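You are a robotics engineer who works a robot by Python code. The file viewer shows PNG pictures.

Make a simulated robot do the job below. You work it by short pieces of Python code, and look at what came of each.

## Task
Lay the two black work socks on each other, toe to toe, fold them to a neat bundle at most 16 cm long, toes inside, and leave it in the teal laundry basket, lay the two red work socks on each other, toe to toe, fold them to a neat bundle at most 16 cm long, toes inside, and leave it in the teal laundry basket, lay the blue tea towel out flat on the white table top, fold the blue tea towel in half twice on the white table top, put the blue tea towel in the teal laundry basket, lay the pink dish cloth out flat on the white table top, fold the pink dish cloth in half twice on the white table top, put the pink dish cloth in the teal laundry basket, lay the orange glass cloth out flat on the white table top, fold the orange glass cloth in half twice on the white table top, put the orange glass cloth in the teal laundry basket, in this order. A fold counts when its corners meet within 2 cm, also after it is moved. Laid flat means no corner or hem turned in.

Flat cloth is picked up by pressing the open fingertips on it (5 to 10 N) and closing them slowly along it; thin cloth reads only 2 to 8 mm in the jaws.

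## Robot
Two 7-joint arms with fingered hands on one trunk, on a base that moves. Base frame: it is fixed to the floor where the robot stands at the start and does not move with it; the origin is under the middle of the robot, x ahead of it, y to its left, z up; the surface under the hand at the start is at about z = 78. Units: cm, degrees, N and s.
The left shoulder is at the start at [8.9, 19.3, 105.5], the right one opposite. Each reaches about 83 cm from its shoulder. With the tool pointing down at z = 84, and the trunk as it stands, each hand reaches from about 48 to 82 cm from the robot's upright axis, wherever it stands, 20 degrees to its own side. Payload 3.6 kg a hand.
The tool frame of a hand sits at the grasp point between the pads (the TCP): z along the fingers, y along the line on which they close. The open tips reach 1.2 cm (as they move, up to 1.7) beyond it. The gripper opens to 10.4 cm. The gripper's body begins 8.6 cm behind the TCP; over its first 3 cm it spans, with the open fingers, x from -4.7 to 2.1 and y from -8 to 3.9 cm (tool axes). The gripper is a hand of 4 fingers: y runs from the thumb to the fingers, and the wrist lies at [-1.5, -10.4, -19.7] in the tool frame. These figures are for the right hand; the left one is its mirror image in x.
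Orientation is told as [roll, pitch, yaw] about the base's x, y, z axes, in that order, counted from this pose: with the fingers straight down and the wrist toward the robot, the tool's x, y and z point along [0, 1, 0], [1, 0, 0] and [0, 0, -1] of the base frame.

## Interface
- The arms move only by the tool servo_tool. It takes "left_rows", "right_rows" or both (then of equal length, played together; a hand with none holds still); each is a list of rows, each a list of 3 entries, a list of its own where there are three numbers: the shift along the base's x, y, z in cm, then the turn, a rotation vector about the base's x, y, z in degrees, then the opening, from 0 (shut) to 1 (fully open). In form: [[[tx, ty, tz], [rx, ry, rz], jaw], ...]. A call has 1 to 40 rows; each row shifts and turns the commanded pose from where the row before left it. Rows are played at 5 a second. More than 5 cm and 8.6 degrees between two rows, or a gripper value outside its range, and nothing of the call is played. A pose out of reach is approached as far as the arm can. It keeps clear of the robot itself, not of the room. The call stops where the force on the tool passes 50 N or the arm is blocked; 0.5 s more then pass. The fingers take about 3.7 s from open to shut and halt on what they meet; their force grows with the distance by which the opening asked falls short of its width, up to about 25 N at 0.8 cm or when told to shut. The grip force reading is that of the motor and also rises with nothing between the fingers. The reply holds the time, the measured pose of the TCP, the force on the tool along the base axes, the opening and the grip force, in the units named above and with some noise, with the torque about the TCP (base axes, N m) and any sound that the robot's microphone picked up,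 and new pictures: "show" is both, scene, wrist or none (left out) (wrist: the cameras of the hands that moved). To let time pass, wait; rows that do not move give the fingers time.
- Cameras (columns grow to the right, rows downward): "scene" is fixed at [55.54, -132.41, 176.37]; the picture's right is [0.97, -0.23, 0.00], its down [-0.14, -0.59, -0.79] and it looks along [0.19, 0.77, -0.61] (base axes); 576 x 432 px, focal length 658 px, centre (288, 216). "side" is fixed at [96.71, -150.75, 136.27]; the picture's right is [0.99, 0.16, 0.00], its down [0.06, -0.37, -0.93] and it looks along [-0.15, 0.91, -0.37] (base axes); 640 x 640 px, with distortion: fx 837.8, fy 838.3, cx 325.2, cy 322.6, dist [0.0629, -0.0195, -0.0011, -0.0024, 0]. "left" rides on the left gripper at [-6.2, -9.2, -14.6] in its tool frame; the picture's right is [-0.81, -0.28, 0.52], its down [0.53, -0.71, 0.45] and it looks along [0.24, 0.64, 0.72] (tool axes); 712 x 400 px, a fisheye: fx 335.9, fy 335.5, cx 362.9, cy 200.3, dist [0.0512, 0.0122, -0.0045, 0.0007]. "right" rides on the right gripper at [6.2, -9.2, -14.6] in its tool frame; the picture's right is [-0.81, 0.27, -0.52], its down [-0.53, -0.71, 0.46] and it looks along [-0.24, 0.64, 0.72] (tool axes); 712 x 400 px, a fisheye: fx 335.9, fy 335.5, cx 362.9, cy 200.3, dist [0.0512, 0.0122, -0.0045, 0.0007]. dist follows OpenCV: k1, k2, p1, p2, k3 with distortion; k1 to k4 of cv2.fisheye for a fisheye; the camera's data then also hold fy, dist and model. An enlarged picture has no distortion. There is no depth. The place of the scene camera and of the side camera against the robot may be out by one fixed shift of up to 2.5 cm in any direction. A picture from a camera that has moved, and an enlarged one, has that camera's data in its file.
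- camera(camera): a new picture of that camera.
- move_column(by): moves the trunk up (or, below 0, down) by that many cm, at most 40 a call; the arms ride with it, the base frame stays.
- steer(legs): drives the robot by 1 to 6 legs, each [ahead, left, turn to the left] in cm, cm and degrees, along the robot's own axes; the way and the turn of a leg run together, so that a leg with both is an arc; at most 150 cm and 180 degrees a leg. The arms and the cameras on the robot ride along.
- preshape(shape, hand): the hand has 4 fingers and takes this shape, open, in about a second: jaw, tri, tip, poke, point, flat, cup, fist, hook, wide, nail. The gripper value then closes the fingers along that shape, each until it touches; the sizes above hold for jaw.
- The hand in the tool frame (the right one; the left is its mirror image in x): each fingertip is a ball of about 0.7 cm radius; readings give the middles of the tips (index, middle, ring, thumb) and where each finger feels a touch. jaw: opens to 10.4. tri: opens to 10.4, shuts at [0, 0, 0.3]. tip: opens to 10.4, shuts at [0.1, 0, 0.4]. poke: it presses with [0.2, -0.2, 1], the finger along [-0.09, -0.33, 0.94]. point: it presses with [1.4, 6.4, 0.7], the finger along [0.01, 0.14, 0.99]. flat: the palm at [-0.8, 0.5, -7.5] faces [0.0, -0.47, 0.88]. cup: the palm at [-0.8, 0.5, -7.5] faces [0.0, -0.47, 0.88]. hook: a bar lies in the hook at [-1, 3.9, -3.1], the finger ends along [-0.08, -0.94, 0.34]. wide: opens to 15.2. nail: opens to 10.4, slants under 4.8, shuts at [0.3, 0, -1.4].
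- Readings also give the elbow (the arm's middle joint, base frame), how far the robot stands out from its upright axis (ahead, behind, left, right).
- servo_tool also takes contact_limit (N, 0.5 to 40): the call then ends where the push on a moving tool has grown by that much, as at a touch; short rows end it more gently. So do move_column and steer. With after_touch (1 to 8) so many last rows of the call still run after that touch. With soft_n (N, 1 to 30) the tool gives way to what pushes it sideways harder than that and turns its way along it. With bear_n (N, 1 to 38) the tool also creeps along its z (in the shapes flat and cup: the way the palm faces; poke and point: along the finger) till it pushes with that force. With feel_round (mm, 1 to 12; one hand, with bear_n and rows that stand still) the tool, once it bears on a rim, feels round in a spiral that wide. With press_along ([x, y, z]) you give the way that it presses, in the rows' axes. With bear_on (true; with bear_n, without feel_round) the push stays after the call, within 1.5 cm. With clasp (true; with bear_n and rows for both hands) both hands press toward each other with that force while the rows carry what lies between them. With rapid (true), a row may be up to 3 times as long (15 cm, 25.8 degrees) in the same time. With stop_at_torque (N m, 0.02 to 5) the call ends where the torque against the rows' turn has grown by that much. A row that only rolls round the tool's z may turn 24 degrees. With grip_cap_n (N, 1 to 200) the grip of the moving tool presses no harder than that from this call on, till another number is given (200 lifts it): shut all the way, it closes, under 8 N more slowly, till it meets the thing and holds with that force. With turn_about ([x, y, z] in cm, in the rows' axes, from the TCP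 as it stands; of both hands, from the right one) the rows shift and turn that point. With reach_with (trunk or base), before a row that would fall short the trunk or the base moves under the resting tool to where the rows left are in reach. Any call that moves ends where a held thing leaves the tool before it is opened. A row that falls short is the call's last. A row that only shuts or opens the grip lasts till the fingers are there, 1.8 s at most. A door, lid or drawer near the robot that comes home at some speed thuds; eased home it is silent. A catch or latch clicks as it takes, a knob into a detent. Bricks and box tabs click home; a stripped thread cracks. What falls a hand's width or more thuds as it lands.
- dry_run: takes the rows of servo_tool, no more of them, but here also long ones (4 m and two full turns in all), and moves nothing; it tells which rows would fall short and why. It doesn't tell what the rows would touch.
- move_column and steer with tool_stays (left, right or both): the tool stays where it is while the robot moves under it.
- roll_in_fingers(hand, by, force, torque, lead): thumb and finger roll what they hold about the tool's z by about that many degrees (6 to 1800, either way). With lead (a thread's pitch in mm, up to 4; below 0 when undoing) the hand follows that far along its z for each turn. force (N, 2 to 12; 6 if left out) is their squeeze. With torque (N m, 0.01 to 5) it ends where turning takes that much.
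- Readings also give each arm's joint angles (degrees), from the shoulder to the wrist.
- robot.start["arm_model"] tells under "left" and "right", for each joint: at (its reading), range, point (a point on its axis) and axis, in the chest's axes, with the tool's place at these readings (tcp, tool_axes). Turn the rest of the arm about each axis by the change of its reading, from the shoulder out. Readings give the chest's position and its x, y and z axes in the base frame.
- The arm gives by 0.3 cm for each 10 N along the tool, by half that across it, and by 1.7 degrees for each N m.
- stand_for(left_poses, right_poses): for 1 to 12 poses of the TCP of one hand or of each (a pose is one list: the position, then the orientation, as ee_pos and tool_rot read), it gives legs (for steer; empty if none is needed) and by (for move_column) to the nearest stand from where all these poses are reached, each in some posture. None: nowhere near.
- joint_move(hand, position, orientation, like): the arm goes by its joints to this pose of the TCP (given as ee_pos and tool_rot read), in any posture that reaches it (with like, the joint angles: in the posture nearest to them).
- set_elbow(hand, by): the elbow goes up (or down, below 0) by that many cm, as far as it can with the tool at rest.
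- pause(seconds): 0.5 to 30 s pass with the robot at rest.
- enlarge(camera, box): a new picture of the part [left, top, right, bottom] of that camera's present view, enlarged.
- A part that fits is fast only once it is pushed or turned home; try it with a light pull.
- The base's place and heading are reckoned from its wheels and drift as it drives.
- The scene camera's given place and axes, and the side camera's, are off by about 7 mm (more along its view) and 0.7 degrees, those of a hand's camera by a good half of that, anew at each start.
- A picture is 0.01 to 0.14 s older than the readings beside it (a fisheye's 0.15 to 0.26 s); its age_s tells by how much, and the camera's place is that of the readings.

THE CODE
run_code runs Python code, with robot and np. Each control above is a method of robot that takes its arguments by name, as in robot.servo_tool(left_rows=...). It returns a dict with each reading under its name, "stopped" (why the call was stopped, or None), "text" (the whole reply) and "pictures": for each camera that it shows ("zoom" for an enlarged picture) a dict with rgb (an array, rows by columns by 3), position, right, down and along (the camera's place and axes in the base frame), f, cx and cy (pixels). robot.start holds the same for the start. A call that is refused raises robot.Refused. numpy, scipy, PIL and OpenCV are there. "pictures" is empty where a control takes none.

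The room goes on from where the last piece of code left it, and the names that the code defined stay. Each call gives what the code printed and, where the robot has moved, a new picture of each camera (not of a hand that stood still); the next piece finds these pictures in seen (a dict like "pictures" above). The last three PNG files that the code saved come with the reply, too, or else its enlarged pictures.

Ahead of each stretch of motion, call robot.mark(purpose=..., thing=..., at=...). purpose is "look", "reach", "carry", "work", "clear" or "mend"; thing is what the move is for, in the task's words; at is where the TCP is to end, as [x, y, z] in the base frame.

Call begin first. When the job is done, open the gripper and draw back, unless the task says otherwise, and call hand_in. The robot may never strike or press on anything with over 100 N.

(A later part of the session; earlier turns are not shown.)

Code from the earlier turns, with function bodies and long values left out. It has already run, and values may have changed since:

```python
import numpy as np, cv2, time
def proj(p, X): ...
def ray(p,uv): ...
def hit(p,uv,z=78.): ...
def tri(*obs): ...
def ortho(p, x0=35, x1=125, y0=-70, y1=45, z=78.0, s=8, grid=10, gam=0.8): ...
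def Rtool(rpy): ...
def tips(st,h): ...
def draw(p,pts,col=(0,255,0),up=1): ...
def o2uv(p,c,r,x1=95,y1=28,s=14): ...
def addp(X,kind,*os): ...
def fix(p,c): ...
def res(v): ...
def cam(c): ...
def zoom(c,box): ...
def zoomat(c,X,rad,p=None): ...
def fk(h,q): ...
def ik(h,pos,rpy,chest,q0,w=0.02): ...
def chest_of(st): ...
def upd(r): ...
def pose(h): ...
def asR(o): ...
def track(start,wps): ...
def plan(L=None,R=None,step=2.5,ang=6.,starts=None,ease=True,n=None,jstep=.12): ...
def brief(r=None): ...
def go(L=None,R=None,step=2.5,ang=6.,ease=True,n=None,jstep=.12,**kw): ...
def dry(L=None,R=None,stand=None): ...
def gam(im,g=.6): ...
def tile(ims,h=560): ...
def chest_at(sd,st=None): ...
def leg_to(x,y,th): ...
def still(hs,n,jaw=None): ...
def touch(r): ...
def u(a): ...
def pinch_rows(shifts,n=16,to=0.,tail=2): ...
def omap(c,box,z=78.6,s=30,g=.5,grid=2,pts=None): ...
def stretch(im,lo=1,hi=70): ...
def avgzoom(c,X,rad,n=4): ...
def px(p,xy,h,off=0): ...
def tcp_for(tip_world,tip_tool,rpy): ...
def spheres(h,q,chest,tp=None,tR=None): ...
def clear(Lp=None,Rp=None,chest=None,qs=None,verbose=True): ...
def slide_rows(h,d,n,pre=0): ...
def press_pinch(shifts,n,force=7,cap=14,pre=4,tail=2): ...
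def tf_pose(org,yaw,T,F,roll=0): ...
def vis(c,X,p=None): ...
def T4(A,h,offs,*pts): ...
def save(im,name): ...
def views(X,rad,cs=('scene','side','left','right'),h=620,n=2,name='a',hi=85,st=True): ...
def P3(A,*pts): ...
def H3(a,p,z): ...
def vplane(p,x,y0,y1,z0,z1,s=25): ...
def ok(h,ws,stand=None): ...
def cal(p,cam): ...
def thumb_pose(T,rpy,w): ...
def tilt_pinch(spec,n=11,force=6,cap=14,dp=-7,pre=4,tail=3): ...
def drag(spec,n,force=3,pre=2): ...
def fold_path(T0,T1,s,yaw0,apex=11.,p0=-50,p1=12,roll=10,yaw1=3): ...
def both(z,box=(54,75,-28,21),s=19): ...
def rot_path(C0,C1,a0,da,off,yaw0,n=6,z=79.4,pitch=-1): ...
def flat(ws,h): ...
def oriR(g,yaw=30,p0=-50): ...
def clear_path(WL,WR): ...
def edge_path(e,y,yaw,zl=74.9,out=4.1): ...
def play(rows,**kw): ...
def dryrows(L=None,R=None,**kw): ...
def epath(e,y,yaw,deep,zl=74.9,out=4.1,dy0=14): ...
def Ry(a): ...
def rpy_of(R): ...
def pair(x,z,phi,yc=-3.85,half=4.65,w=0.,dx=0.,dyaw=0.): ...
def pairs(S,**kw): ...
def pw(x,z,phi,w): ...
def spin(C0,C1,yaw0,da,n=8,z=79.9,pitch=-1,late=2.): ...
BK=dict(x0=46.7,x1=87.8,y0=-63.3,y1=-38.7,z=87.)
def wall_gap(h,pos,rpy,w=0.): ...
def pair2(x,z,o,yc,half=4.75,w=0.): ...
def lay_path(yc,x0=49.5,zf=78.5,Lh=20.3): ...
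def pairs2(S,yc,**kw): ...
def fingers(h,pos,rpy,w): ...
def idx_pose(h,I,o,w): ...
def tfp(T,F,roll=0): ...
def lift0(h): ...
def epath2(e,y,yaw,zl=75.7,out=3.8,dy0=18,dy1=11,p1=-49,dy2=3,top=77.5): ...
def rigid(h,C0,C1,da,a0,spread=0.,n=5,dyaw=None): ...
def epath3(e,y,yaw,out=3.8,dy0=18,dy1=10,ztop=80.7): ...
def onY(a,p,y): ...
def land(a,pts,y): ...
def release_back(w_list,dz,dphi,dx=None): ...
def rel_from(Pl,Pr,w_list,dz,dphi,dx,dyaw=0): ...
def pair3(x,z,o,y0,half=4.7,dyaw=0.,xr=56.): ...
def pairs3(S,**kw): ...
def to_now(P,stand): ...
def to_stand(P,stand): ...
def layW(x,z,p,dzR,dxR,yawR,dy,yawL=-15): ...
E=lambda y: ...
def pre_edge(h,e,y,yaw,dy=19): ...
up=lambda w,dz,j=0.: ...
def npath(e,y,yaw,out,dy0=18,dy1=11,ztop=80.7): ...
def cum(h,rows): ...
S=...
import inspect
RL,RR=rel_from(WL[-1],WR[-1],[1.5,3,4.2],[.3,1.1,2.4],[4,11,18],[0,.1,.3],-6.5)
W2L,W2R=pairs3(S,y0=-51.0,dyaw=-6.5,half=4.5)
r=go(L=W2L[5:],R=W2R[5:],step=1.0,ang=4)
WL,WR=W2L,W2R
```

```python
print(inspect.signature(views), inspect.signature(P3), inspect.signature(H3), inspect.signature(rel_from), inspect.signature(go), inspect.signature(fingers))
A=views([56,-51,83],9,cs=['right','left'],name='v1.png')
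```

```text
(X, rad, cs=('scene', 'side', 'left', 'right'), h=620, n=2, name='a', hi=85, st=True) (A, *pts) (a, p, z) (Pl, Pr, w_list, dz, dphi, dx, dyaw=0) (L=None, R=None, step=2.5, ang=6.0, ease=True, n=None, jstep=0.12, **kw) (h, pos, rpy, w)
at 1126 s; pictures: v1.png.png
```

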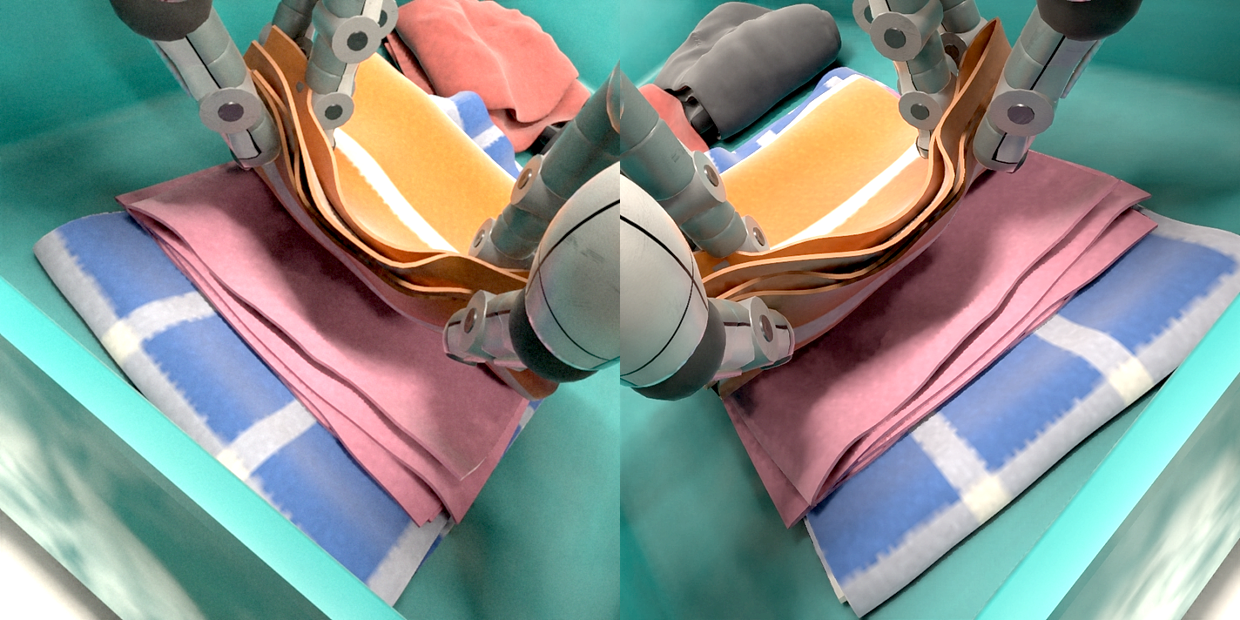

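```python
print('pink NL',P3(A,(118,198),(803,520)))
print('pink NR',P3(A,(456,521),(1149,194)))
print('pink NR2',P3(A,(418,526),(1156,226)))
for h,w in (('left',WL[-1]),('right',WR[-1])):
    print(h,fingers(h,w[0],w[1],0.3))
S2=[(55.1,82.7,[9,-15,20])]
XL,XR=pairs3(S2,y0=-51.0,dyaw=-6.5,half=4.5)
RL,RR=rel_from(XL[-1],XR[-1],[1.5,3,4.2],[.3,1.1,2.4],[4,11,18],[0,.1,.3],-6.5)
for w in XL+RL: print('RL',np.round(w[0],2),np.round(w[1],1),round(w[2],2), wall_gap('left',w[0],w[1],(w[2] or 0)*10.45))
for w in XR+RR: print('RR',np.round(w[0],2),np.round(w[1],1),round(w[2],2), wall_gap('right',w[0],w[1],(w[2] or 0)*10.45))
```

```text
pink NL (array([ 52.75, -43.72,  80.24]), [0.12, 0.12])
pink NR (array([ 51.4 , -57.93,  79.63]), [0.02, 0.02])
pink NR2 (array([ 50.79, -57.09,  79.31]), [0.03, 0.03])
left [[ 57.  -47.7  83.7]
 [ 57.8 -46.2  83.4]
 [ 58.6 -44.7  83.6]
 [ 55.7 -46.4  83.2]
 [ 60.1 -44.5  87.3]]
right [[ 56.3 -54.4  83.7]
 [ 56.7 -56.1  83.4]
 [ 57.2 -57.7  83.6]
 [ 54.7 -55.4  83.2]
 [ 58.6 -58.3  87.3]]
RL [ 56.22 -46.68  83.16] [ -9.  -15.  -26.5] 0.0 (2.3, 'palm', 'y1')
RL [ 55.35 -46.25  83.28] [-10.4 -11.2 -26.2] 0.14 (1.9, 'thumbbase', 'y1')
RL [ 54.79 -45.93  84.17] [-12.8  -4.6 -25.9] 0.29 (2.3, 'thumbbase', 'y1')
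RL [ 54.47 -45.7   85.71] [-15.1   2.  -25.8] 0.4 (3.4, 'thumbip', 'y1')
RR [ 55.24 -55.26  83.16] [  9.  -15.   13.5] 0.0 (2.0, 'thumbbase', 'x0')
RR [ 54.3  -55.48  83.28] [ 10.4 -11.2  13.2] 0.14 (1.3, 'thumbbase', 'x0')
RR [ 53.68 -55.66  84.17] [12.8 -4.6 12.9] 0.29 (1.9, 'thumbbase', 'x0')
RR [ 53.32 -55.82  85.71] [15.1  2.  12.8] 0.4 (2.5, 'thumbip', 'x0')
at 1126 s; pictures: none, as the robot has not moved
```

```python
S2=[(55.25,82.7,[9,-15,20])]
XL,XR=pairs3(S2,y0=-51.0,dyaw=-6.5,half=4.5)
RL,RR=rel_from(XL[-1],XR[-1],[1.5,3,4.2],[.3,1.1,2.4],[4,11,18],[0,.1,.3],-6.5)
robot.mark(purpose='carry',thing='orange glass cloth',at=list(map(float,XR[-1][0])))
r=go(L=XL,R=XR,step=0.6,ang=4)
robot.mark(purpose='clear',thing='orange glass cloth',at=list(map(float,RR[-1][0])))
r=go(L=RL,R=RR,step=1.0,ang=4,jstep=.055)
touch(r)
A=views([56,-51,83],9,cs=['right','left'],name='v1')
```

```text
t=1127.3 stopped=None
 L pos[56.43, -46.67, 83.14] rot[-8.7, -15.1, -26.8] F[0.2, -0.4, 0.0] w=0.0 gf=11.7 elbow[36.3, -9.7, 90.3]
 R pos[55.37, -55.23, 83.15] rot[9.0, -14.7, 13.5] F[-0.4, 0.0, 0.4] w=0.0 gf=11.8 elbow[22.5, -75.5, 81.5]
t=1129.5 stopped=None
 L pos[54.52, -45.76, 85.78] rot[-15.3, 1.9, -25.6] F[0.1, 0.3, -0.1] w=4.01 gf=0.0 elbow[38.5, -11.0, 93.1]
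 R pos[53.45, -55.92, 85.73] rot[15.0, 2.1, 12.7] F[0.1, -1.0, -0.2] w=4.01 gf=0.0 elbow[27.3, -75.2, 84.8]
   left_fingertips: [[-0.64, 2.72, 0.42], [1.11, 2.76, 0.39], [2.83, 2.78, -0.02], [-0.01, -2.93, 0.28]]
   right_fingertips: [[0.55, 2.82, 0.37], [-1.1, 2.7, 0.33], [-2.84, 2.96, -0.02], [0.01, -2.88, 0.32]]
at 1129 s; pictures: scene, right, left, side, v1.png
```

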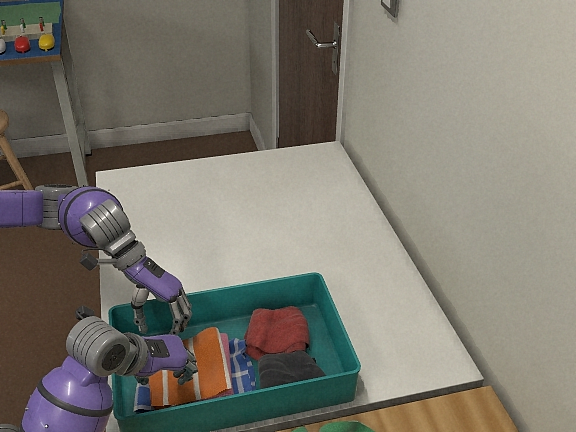

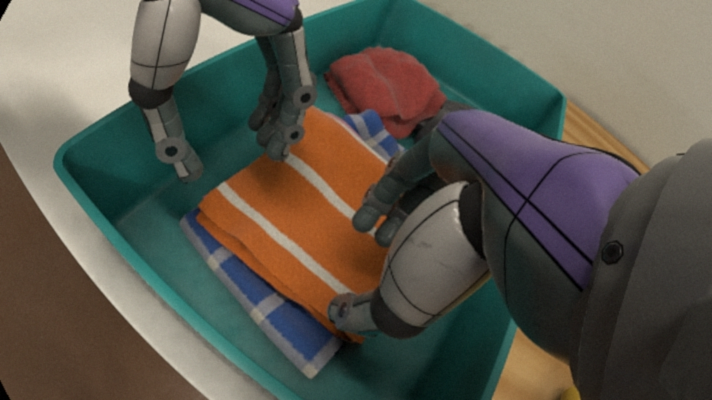

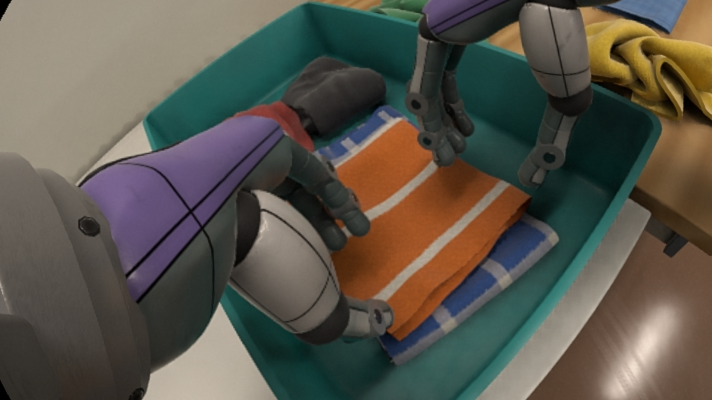

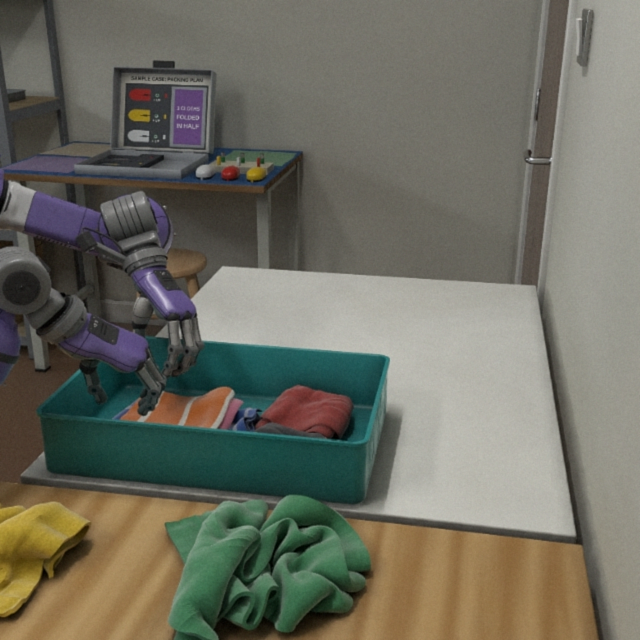

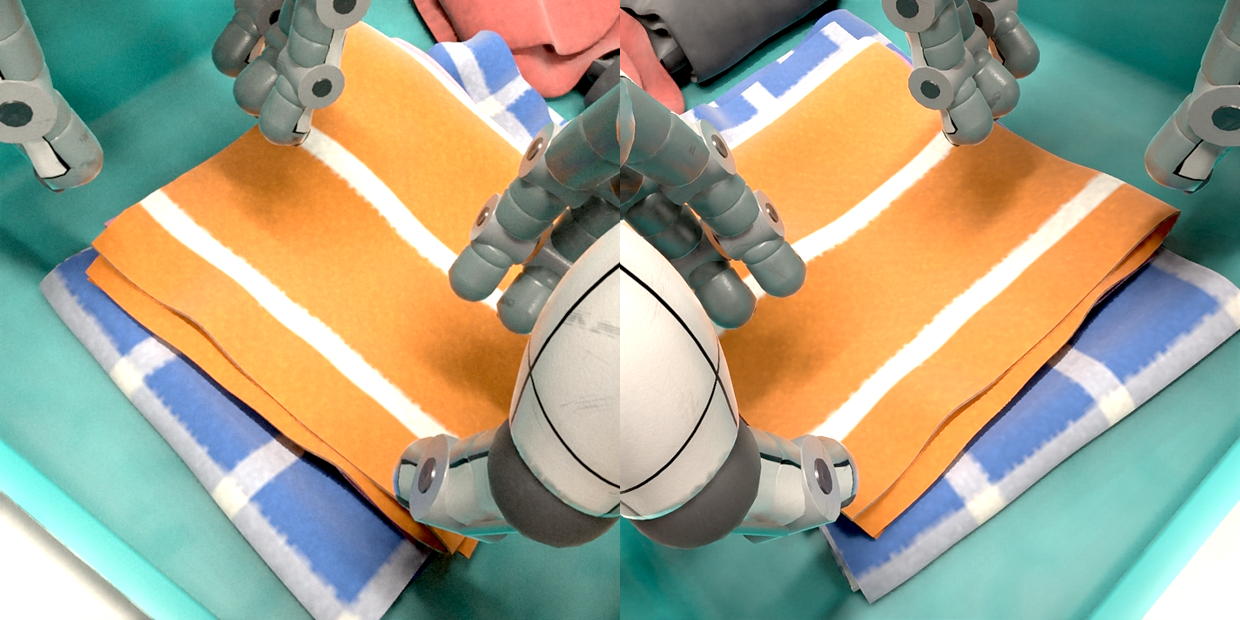

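```python
A=views([51.8,-44.2,81],3.0,cs=['right','left'],name='v1')
B=views([51,-58,80.5],3.0,cs=['right','left'],name='v2')
C=views([57,-52,81],11,cs=['scene','side'],name='v3')
```

```text
at 1129 s; pictures: v1.png, v2.png, v3.png
```

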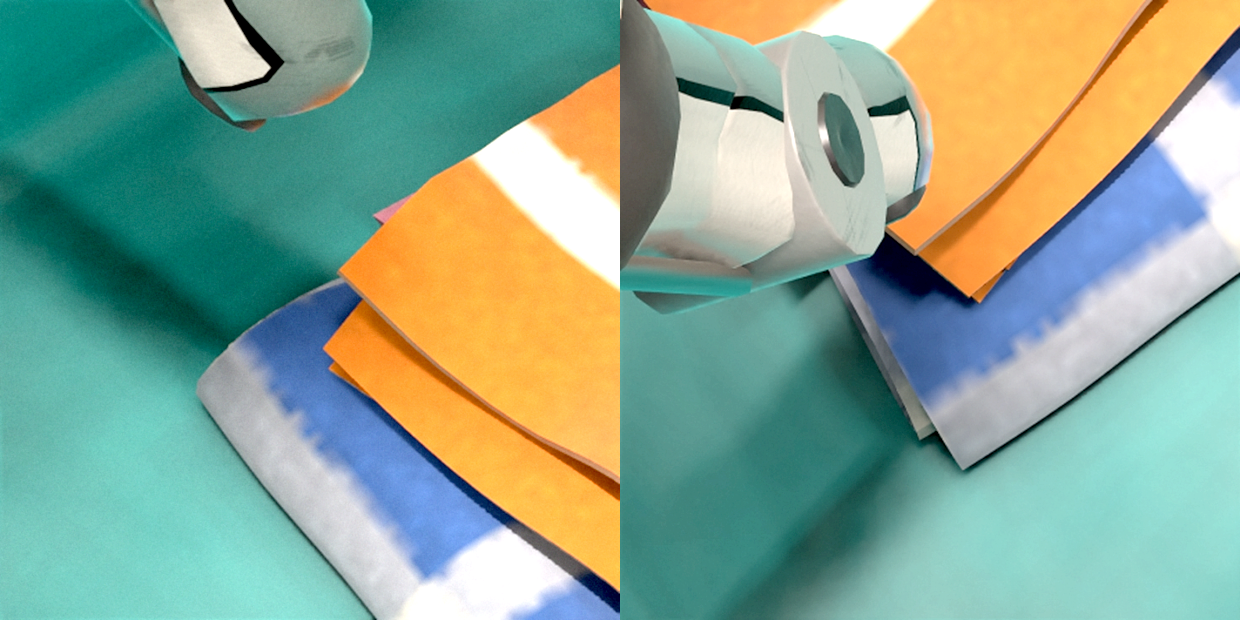

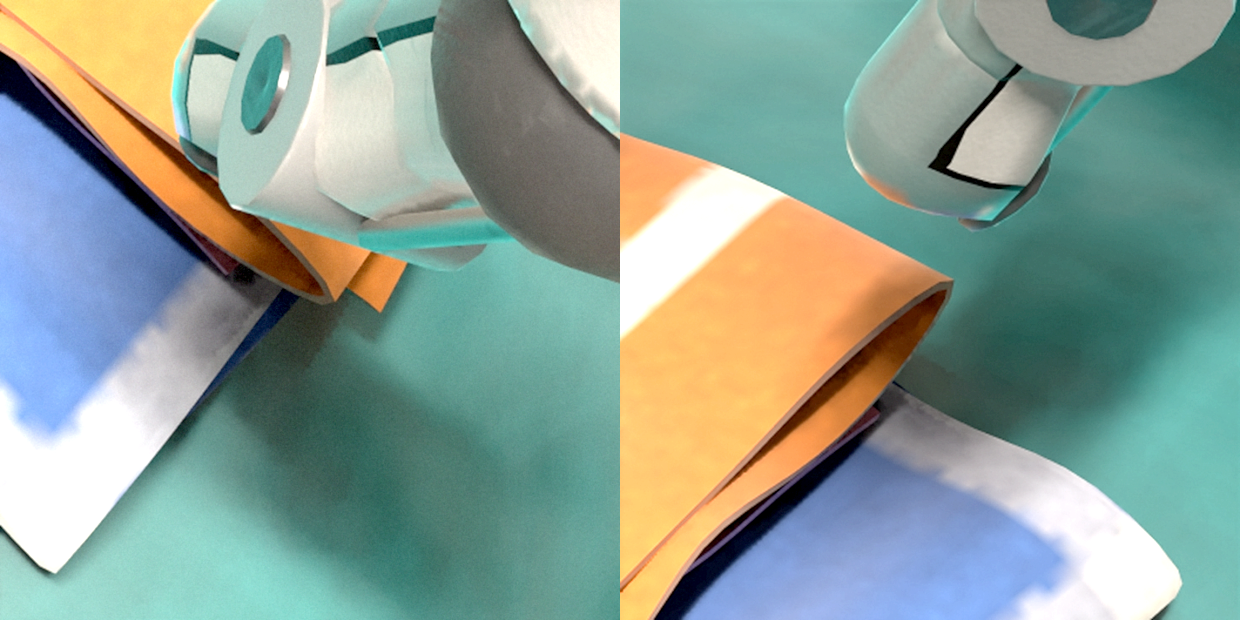

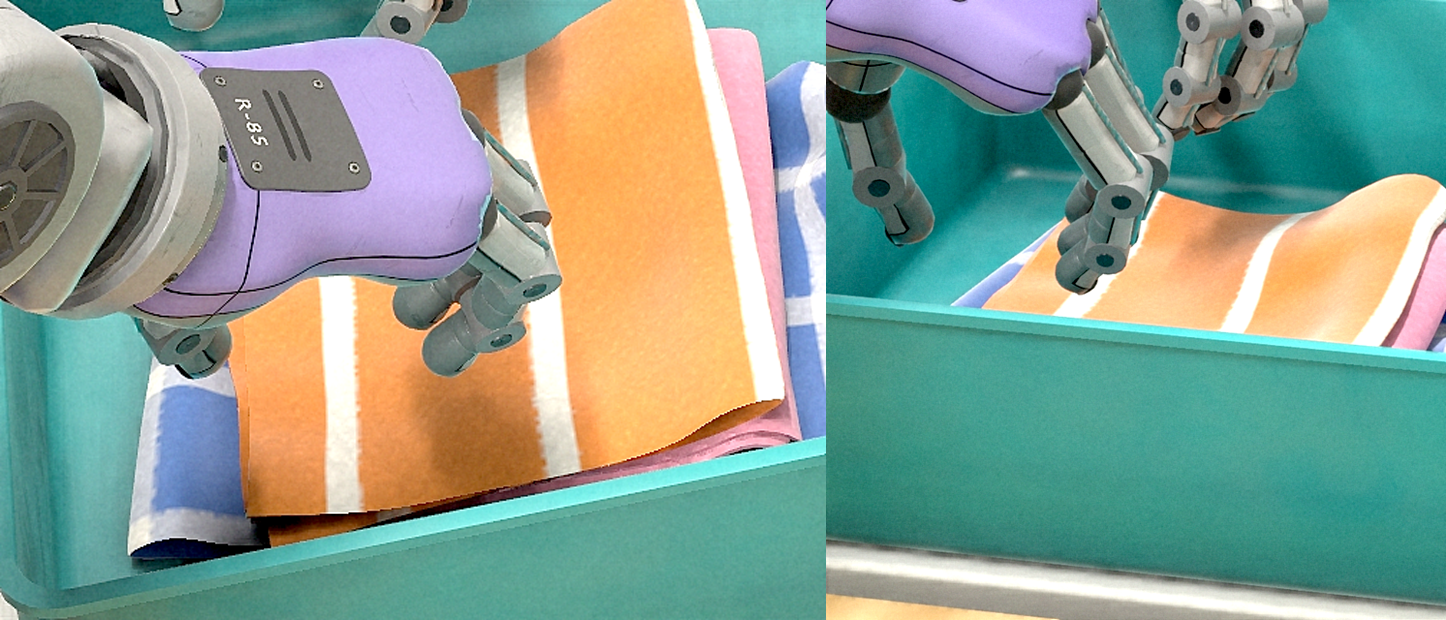

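```python
c1=P3(A,(339,272),(916,253)); c2=P3(A,(323,349),(980,302)); c3=P3(A,(329,368),(1008,270))
print(c1,c2,c3)
s1=P3(B,(330,301),(951,284)); print(s1)
for z in (79,79.5,80,80.5): print(z,H3(B[0],(381,312),z) if True else None, H3(C[0],(270,547),z))
```

```text
(array([ 51.81, -44.39,  81.54]), [0.03, 0.03]) (array([ 51.26, -44.53,  80.71]), [0.08, 0.08]) (array([ 51.09, -44.95,  81.1 ]), [0.01, 0.01])
(array([ 50.76, -58.08,  80.83]), [0.02, 0.02])
79 [ 51.55 -58.86  79.  ] [ 52.05 -57.91  79.  ]
79.5 [ 51.4  -58.78  79.5 ] [ 52.07 -58.29  79.5 ]
80 [ 51.24 -58.71  80.  ] [ 52.1  -58.67  80.  ]
80.5 [ 51.09 -58.63  80.5 ] [ 52.12 -59.05  80.5 ]
at 1129 s; pictures: none, as the robot has not moved
```

```python
A=views([51.4,-44.6,80.9],1.5,cs=['right','left'],name='v1',n=4)
```

```text
at 1129 s; pictures: v1.png
```

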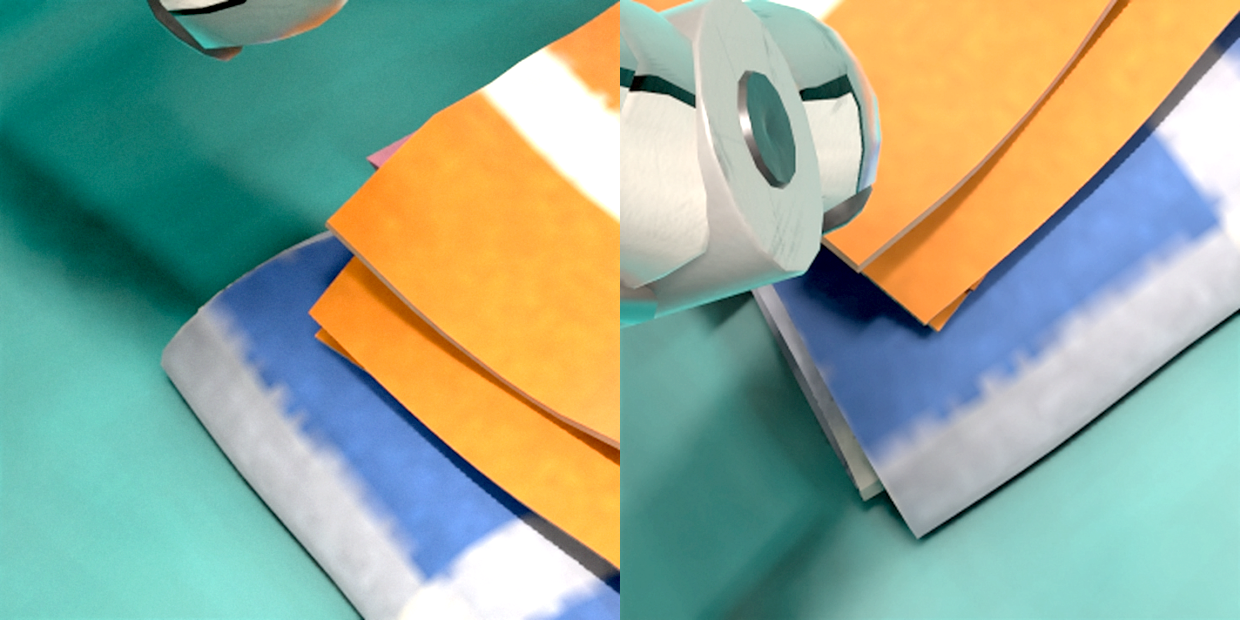

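```python
cs=[P3(A,(327,226),(858,270))[0],P3(A,(309,314),(925,326))[0],P3(A,(315,336),(938,331))[0]]
print(cs)
for z in (79.8,80.2,80.5):
    c4=H3(A[1],(975,289),z)
    pts=np.array(cs+[c4]); D=np.linalg.norm(pts[:,None]-pts[None],axis=2)
    print(z,c4,D.max().round(2))
```

```text
[array([ 51.83, -44.38,  81.48]), array([ 51.36, -44.47,  80.56]), array([ 51.33, -44.52,  80.25])]
79.8 [ 51.42 -45.02  79.8 ] 1.84
80.2 [ 51.32 -45.    80.2 ] 1.51
80.5 [ 51.24 -44.99  80.5 ] 1.34
at 1129 s; pictures: none, as the robot has not moved
```

```python
print(type(A[0]), A[0].keys() if hasattr(A[0],'keys') else len(A[0]))
def prj(p,X):
    d=np.array(X)-np.array(p['position'])
    z=d@np.array(p['along'])
    return np.array([p['cx']+p['f']*(d@np.array(p['right']))/z, p['cy']+p['f']*(d@np.array(p['down']))/z])
print(A[0] if not hasattr(A[0],'keys') else {k:(v if k!='rgb' else v.shape) for k,v in A[0].items()}) if hasattr(A[0],'keys') else print([type(a) for a in A[0]])
```

```text
<class 'dict'> dict_keys(['position', 'right', 'down', 'along', 'f', 'cx', 'cy', 'age_s', 'rgb', 'h', 'off'])
{'position': array([ 44.57695325, -55.49214942, 101.73689068]), 'right': array([ 0.48370699, -0.83089242,  0.27500179]), 'down': array([-0.63105628, -0.54885798, -0.54824138]), 'along': array([ 0.60651731,  0.09163693, -0.78983595]), 'f': 2656.1, 'cx': 1774.5, 'cy': 207.5, 'age_s': 0.203, 'rgb': (712, 712, 3), 'h': 620, 'off': np.int64(0)}
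at 1129 s; pictures: none, as the robot has not moved
```

```python
from PIL import Image, ImageDraw
p=A[0]
im=Image.fromarray(p['rgb'].astype(np.uint8)).resize((1424,1424),Image.LANCZOS)
d=ImageDraw.Draw(im)
for z in (79.3,79.6,79.9,80.2,80.5,80.8):
    c4=H3(A[1],(975,289),z)
    u=prj(p,c4); print(z,c4,(u*620/712).round(0))
    d.ellipse([2*u[0]-3,2*u[1]-3,2*u[0]+3,2*u[1]+3],outline=(0,0,0)); d.text((2*u[0]+6,2*u[1]-5),str(z),fill=(0,0,0))
im.crop((500,400,1200,1100)).save('v1.png')
im2=Image.fromarray(A[1]['rgb'].astype(np.uint8)).resize((2136,2136),Image.LANCZOS).crop((700,700,1500,1300)); im2.save('v2.png')
```

```text
79.3 [ 51.55 -45.04  79.3 ] [386. 399.]
79.6 [ 51.47 -45.02  79.6 ] [374. 389.]
79.9 [ 51.4  -45.01  79.9 ] [364. 379.]
80.2 [ 51.32 -45.    80.2 ] [352. 369.]
80.5 [ 51.24 -44.99  80.5 ] [340. 358.]
80.8 [ 51.16 -44.98  80.8 ] [328. 348.]
at 1129 s; pictures: v1.png, v2.png
```

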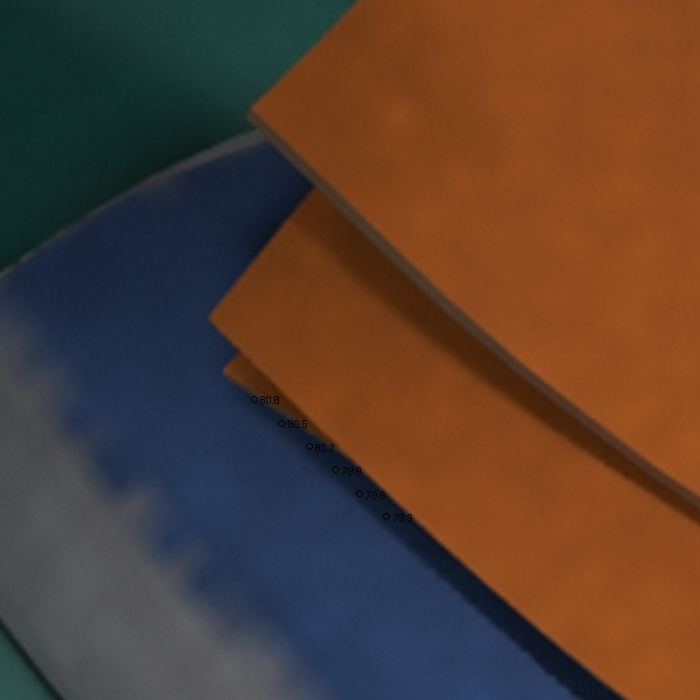

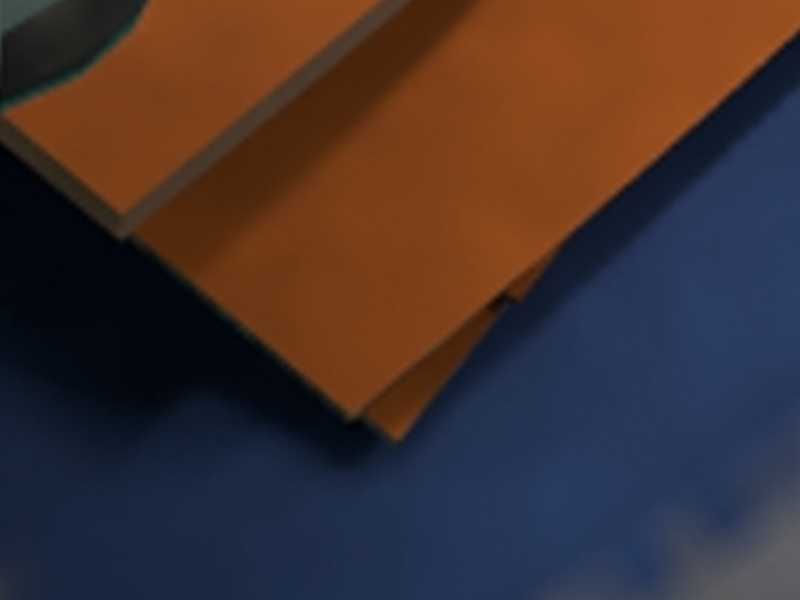

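```python
print({k:robot.start[k] for k in robot.start if 'ee_pos' in k or 'tool_rot' in k})
FL=[([54.6,-45.6,91.5],[-15,3,-25],0.55),([53,-41,98],[-10,3,-20],0.9),([50,-35,102],[-5,2,-14],1.0)]
FR=[([53.6,-56.1,91.5],[15,3,12],0.55),([51,-59,98],[10,3,7],0.9),([47,-62,102],[5,2,1],1.0)]
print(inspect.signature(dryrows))
print(dryrows(FL,FR))
print(clear_path(FL,FR))
for w in FL: print(wall_gap('left',w[0],w[1],w[2]*10.45))
for w in FR: print(wall_gap('right',w[0],w[1],w[2]*10.45))
```

```text
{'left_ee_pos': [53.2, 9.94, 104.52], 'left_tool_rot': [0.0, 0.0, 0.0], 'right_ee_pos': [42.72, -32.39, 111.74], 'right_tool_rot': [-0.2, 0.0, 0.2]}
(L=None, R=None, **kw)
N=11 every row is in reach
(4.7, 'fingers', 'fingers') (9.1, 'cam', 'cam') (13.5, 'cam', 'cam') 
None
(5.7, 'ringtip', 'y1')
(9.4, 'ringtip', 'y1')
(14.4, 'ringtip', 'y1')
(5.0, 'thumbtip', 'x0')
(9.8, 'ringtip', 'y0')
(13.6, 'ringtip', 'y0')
at 1129 s; pictures: scene, side
```

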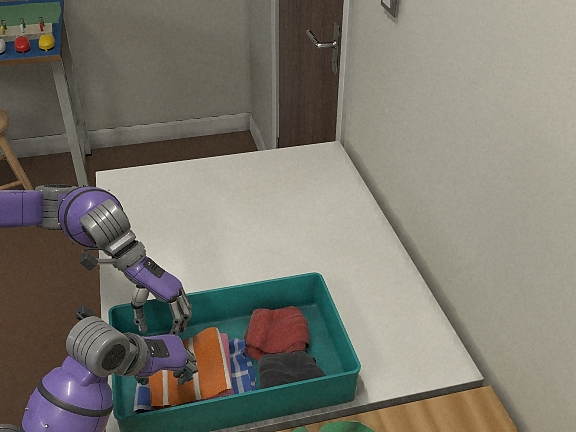

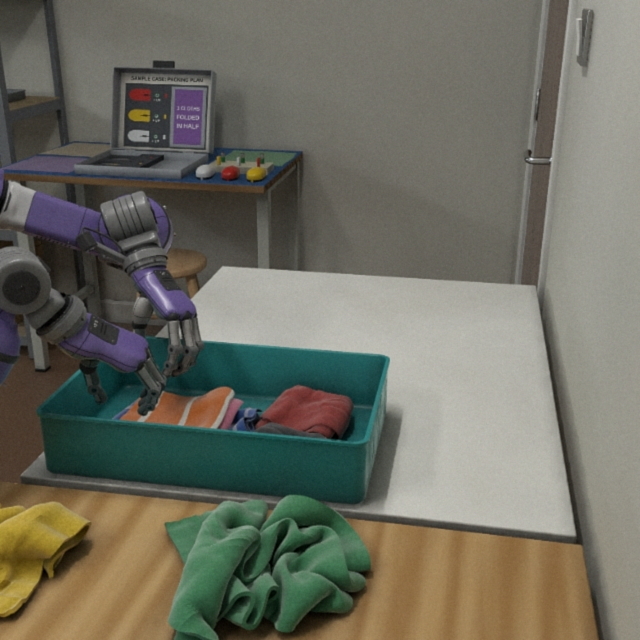

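```python
robot.mark(purpose='clear',thing='orange glass cloth',at=[47,-62,102])
r=go(L=FL,R=FR,step=2.2,ang=4,jstep=.055)
A=views([66,-52,81],20,cs=['scene','side'],name='v1')
B=views([63,-52,81],18,cs=['right','left'],name='v2')
```

```text
t=1133.1 stopped=None
 L pos[50.02, -34.94, 101.96] rot[-4.7, 2.1, -13.9] F[-0.1, 0.4, -0.3] w=9.63 gf=0.0 elbow[38.0, -4.9, 107.0]
 R pos[46.96, -61.98, 102.0] rot[4.9, 1.9, 1.1] F[-0.2, -0.4, 0.0] w=10.04 gf=0.1 elbow[26.9, -86.9, 105.5]
at 1137 s; pictures: scene, right, left, side, v1.png, v2.png
```

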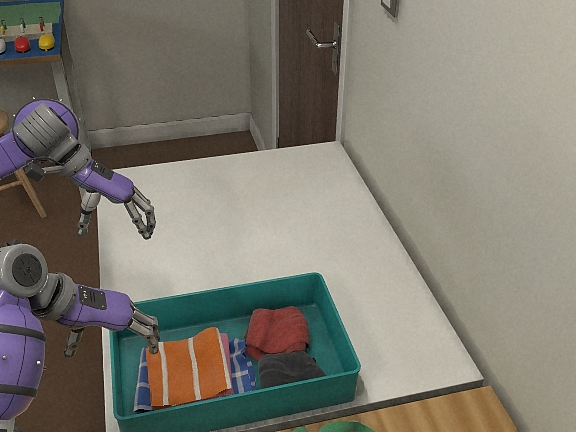

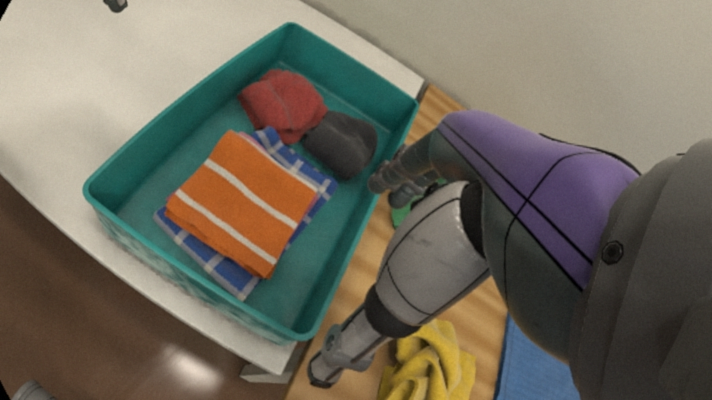

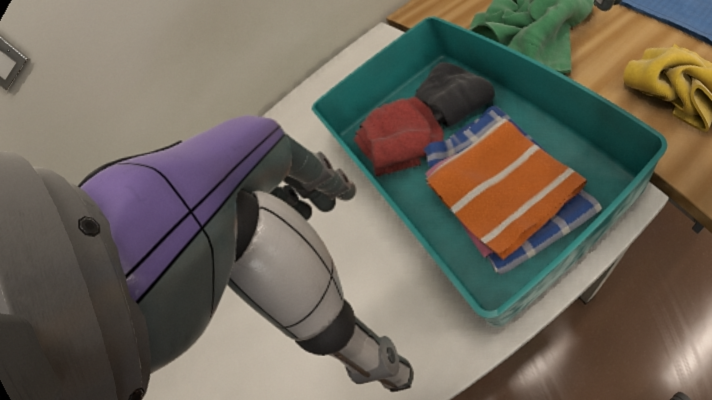

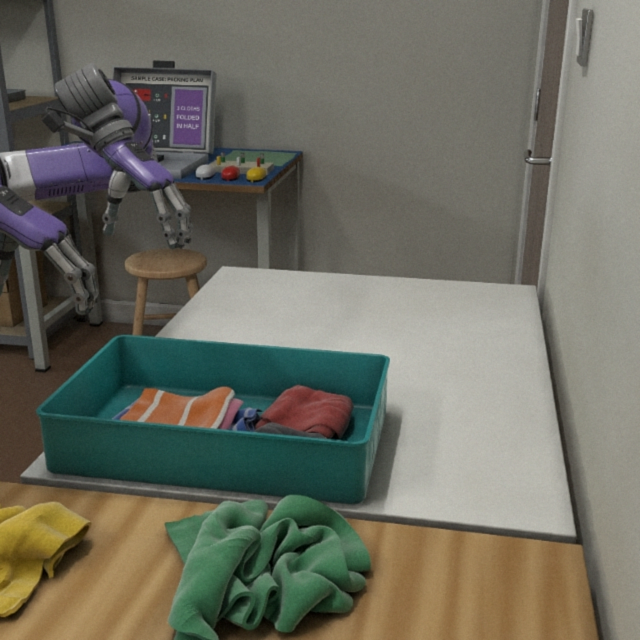

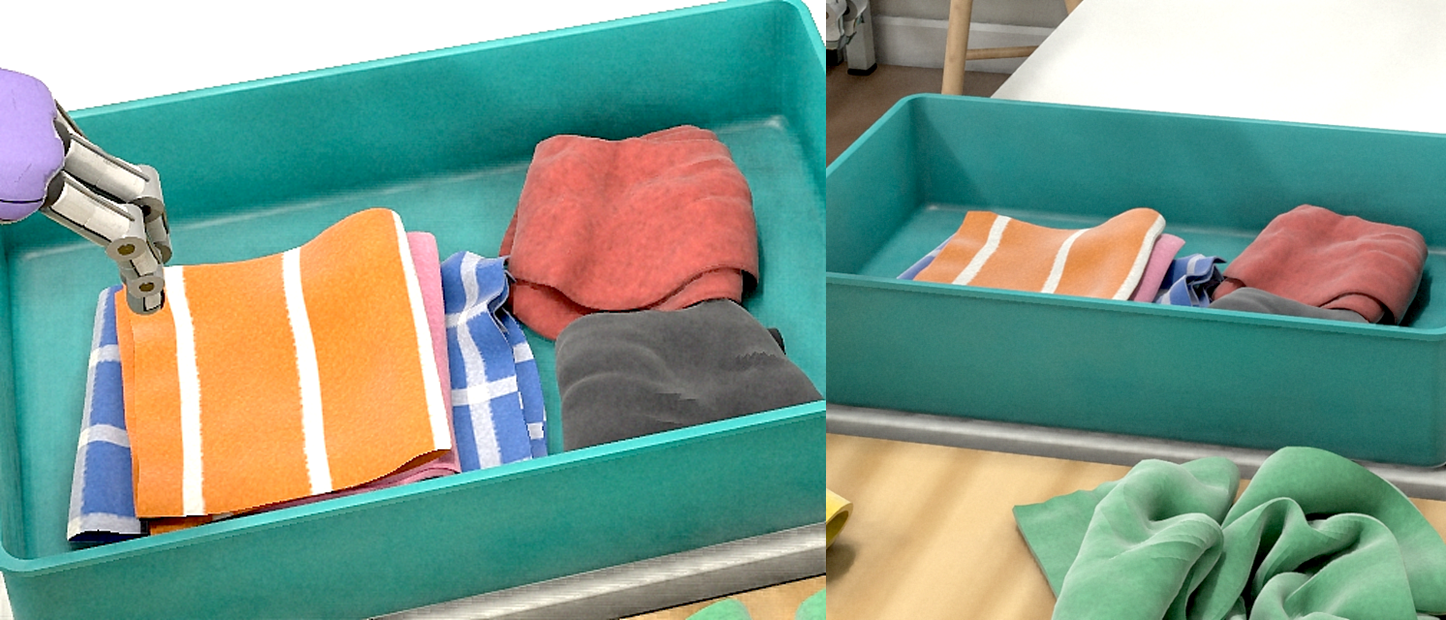

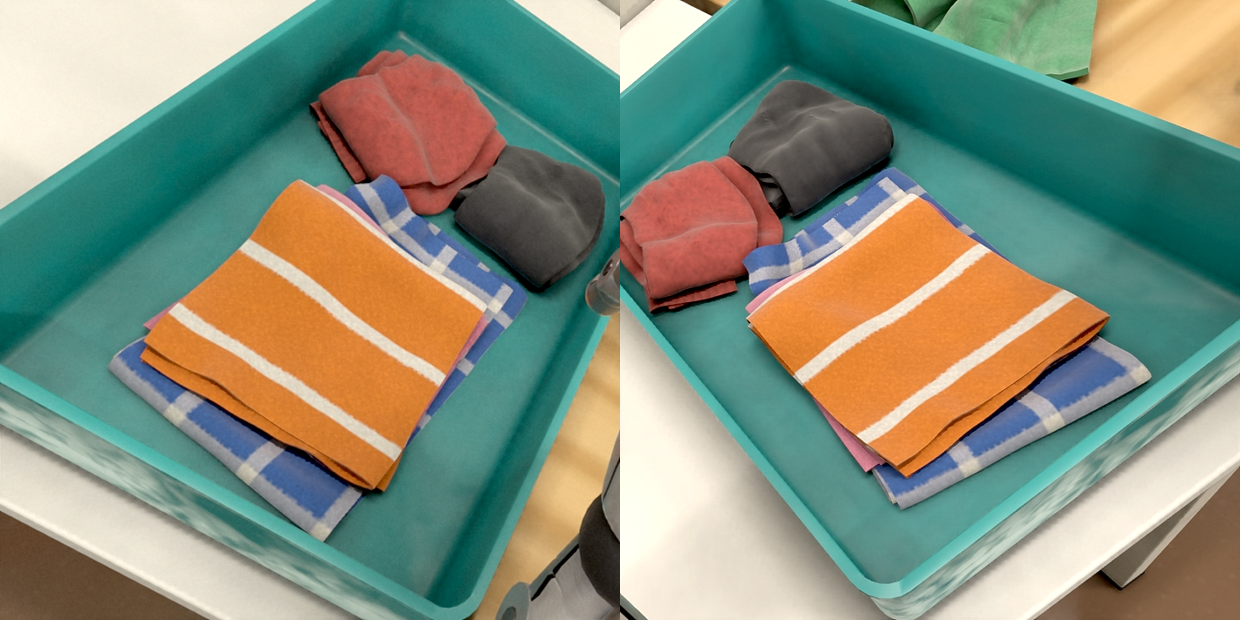

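```python
A=views([51.5,-44.6,80.8],2.5,cs=['right','left','scene'],name='v1',n=4,h=500)
B=views([70,-46,80.5],4,cs=['right','left','scene','side'],name='v2',n=4,h=450)
C=views([51.3,-58,80.2],2.5,cs=['right','left','scene'],name='v3',n=4,h=500)
```

```text
at 1154 s; pictures: v1.png, v2.png, v3.png
```

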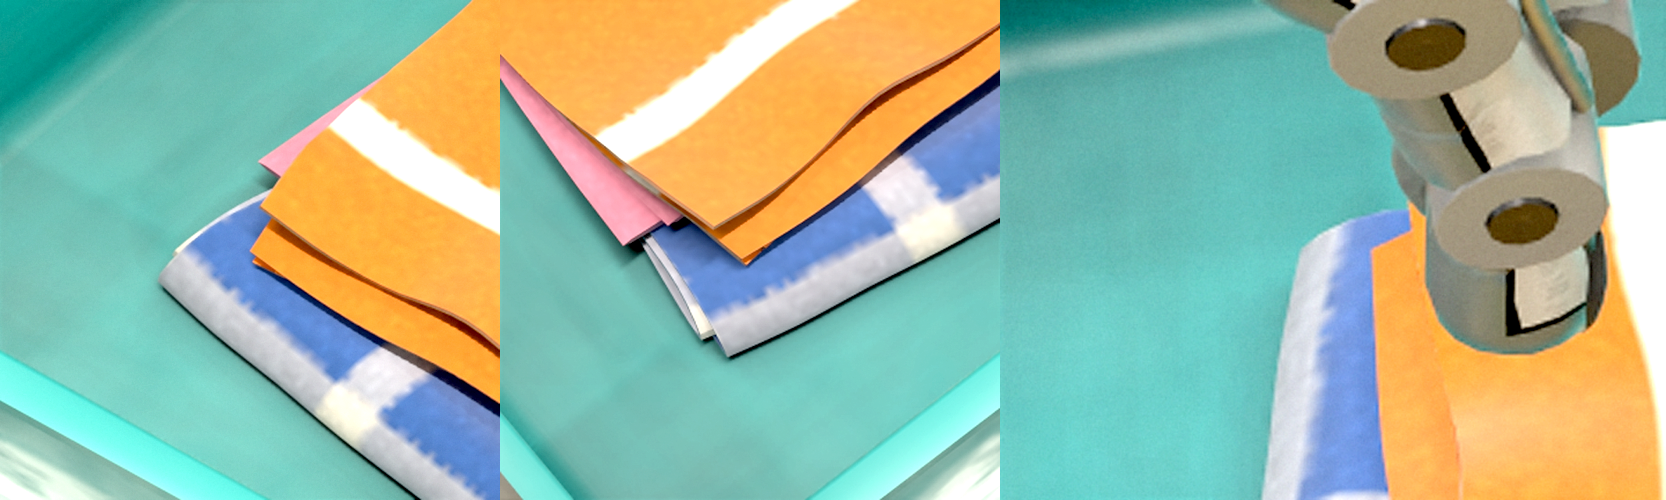

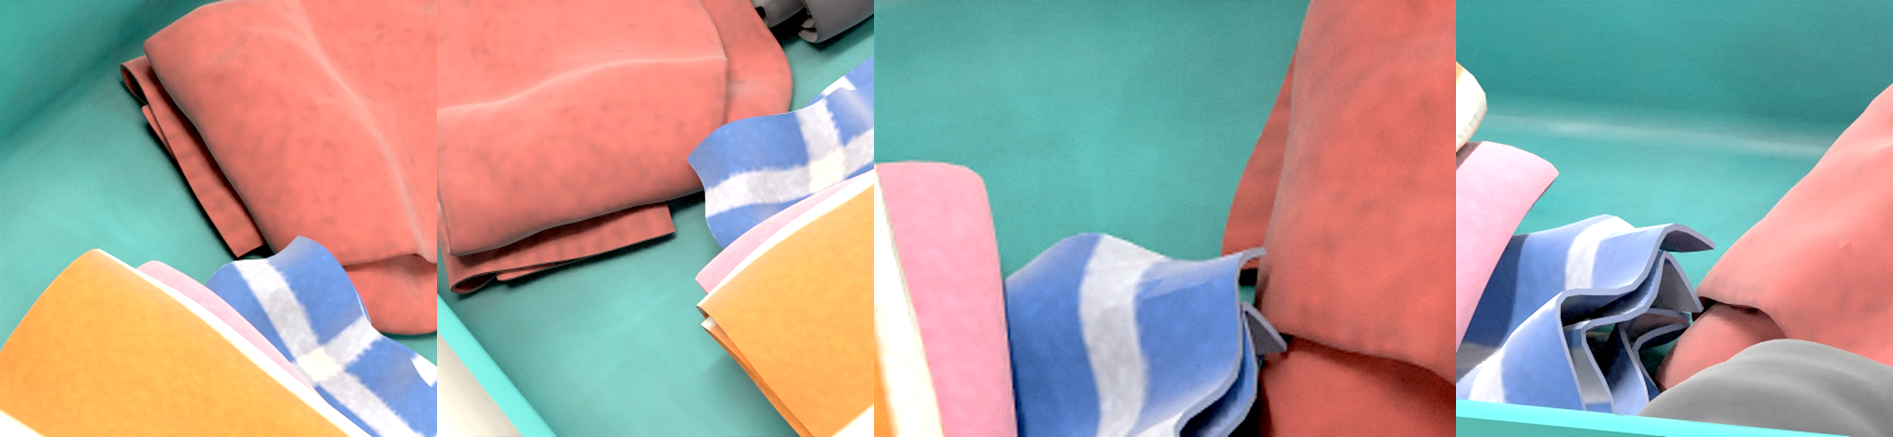

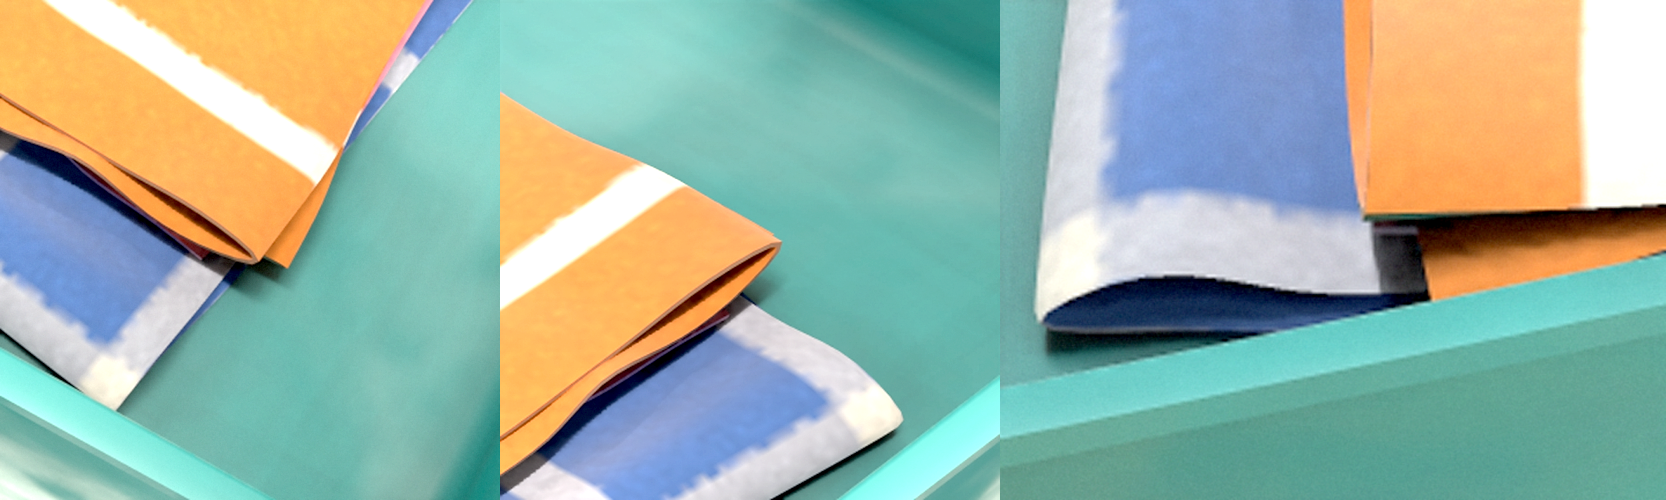

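```python
print(P3(B,(298,237),(688,157)))
print(P3(B,(1262,250),(1714,246)), P3(B,(1286,350),(1700,312)))
D=views([70.6,-46.8,80.6],2.2,cs=['scene','side'],name='v1',n=6,h=800)
print([ (d['f'],d['rgb'].shape, np.linalg.norm(np.array(d['position'])-[70.6,-46.8,80.6])) for d in D])
```

```text
(array([ 70.39, -47.92,  80.9 ]), [0.01, 0.01])
(array([ 43.99, -52.14, 109.42]), [8.17, 8.17]) (array([ 42.92, -51.46, 110.34]), [8.44, 8.44])
[(10520.4, (432, 576, 3), np.float64(131.14803232793432)), (13251.3, (640, 640, 3), np.float64(122.18217864124301))]
at 1160 s; pictures: v1.png
```

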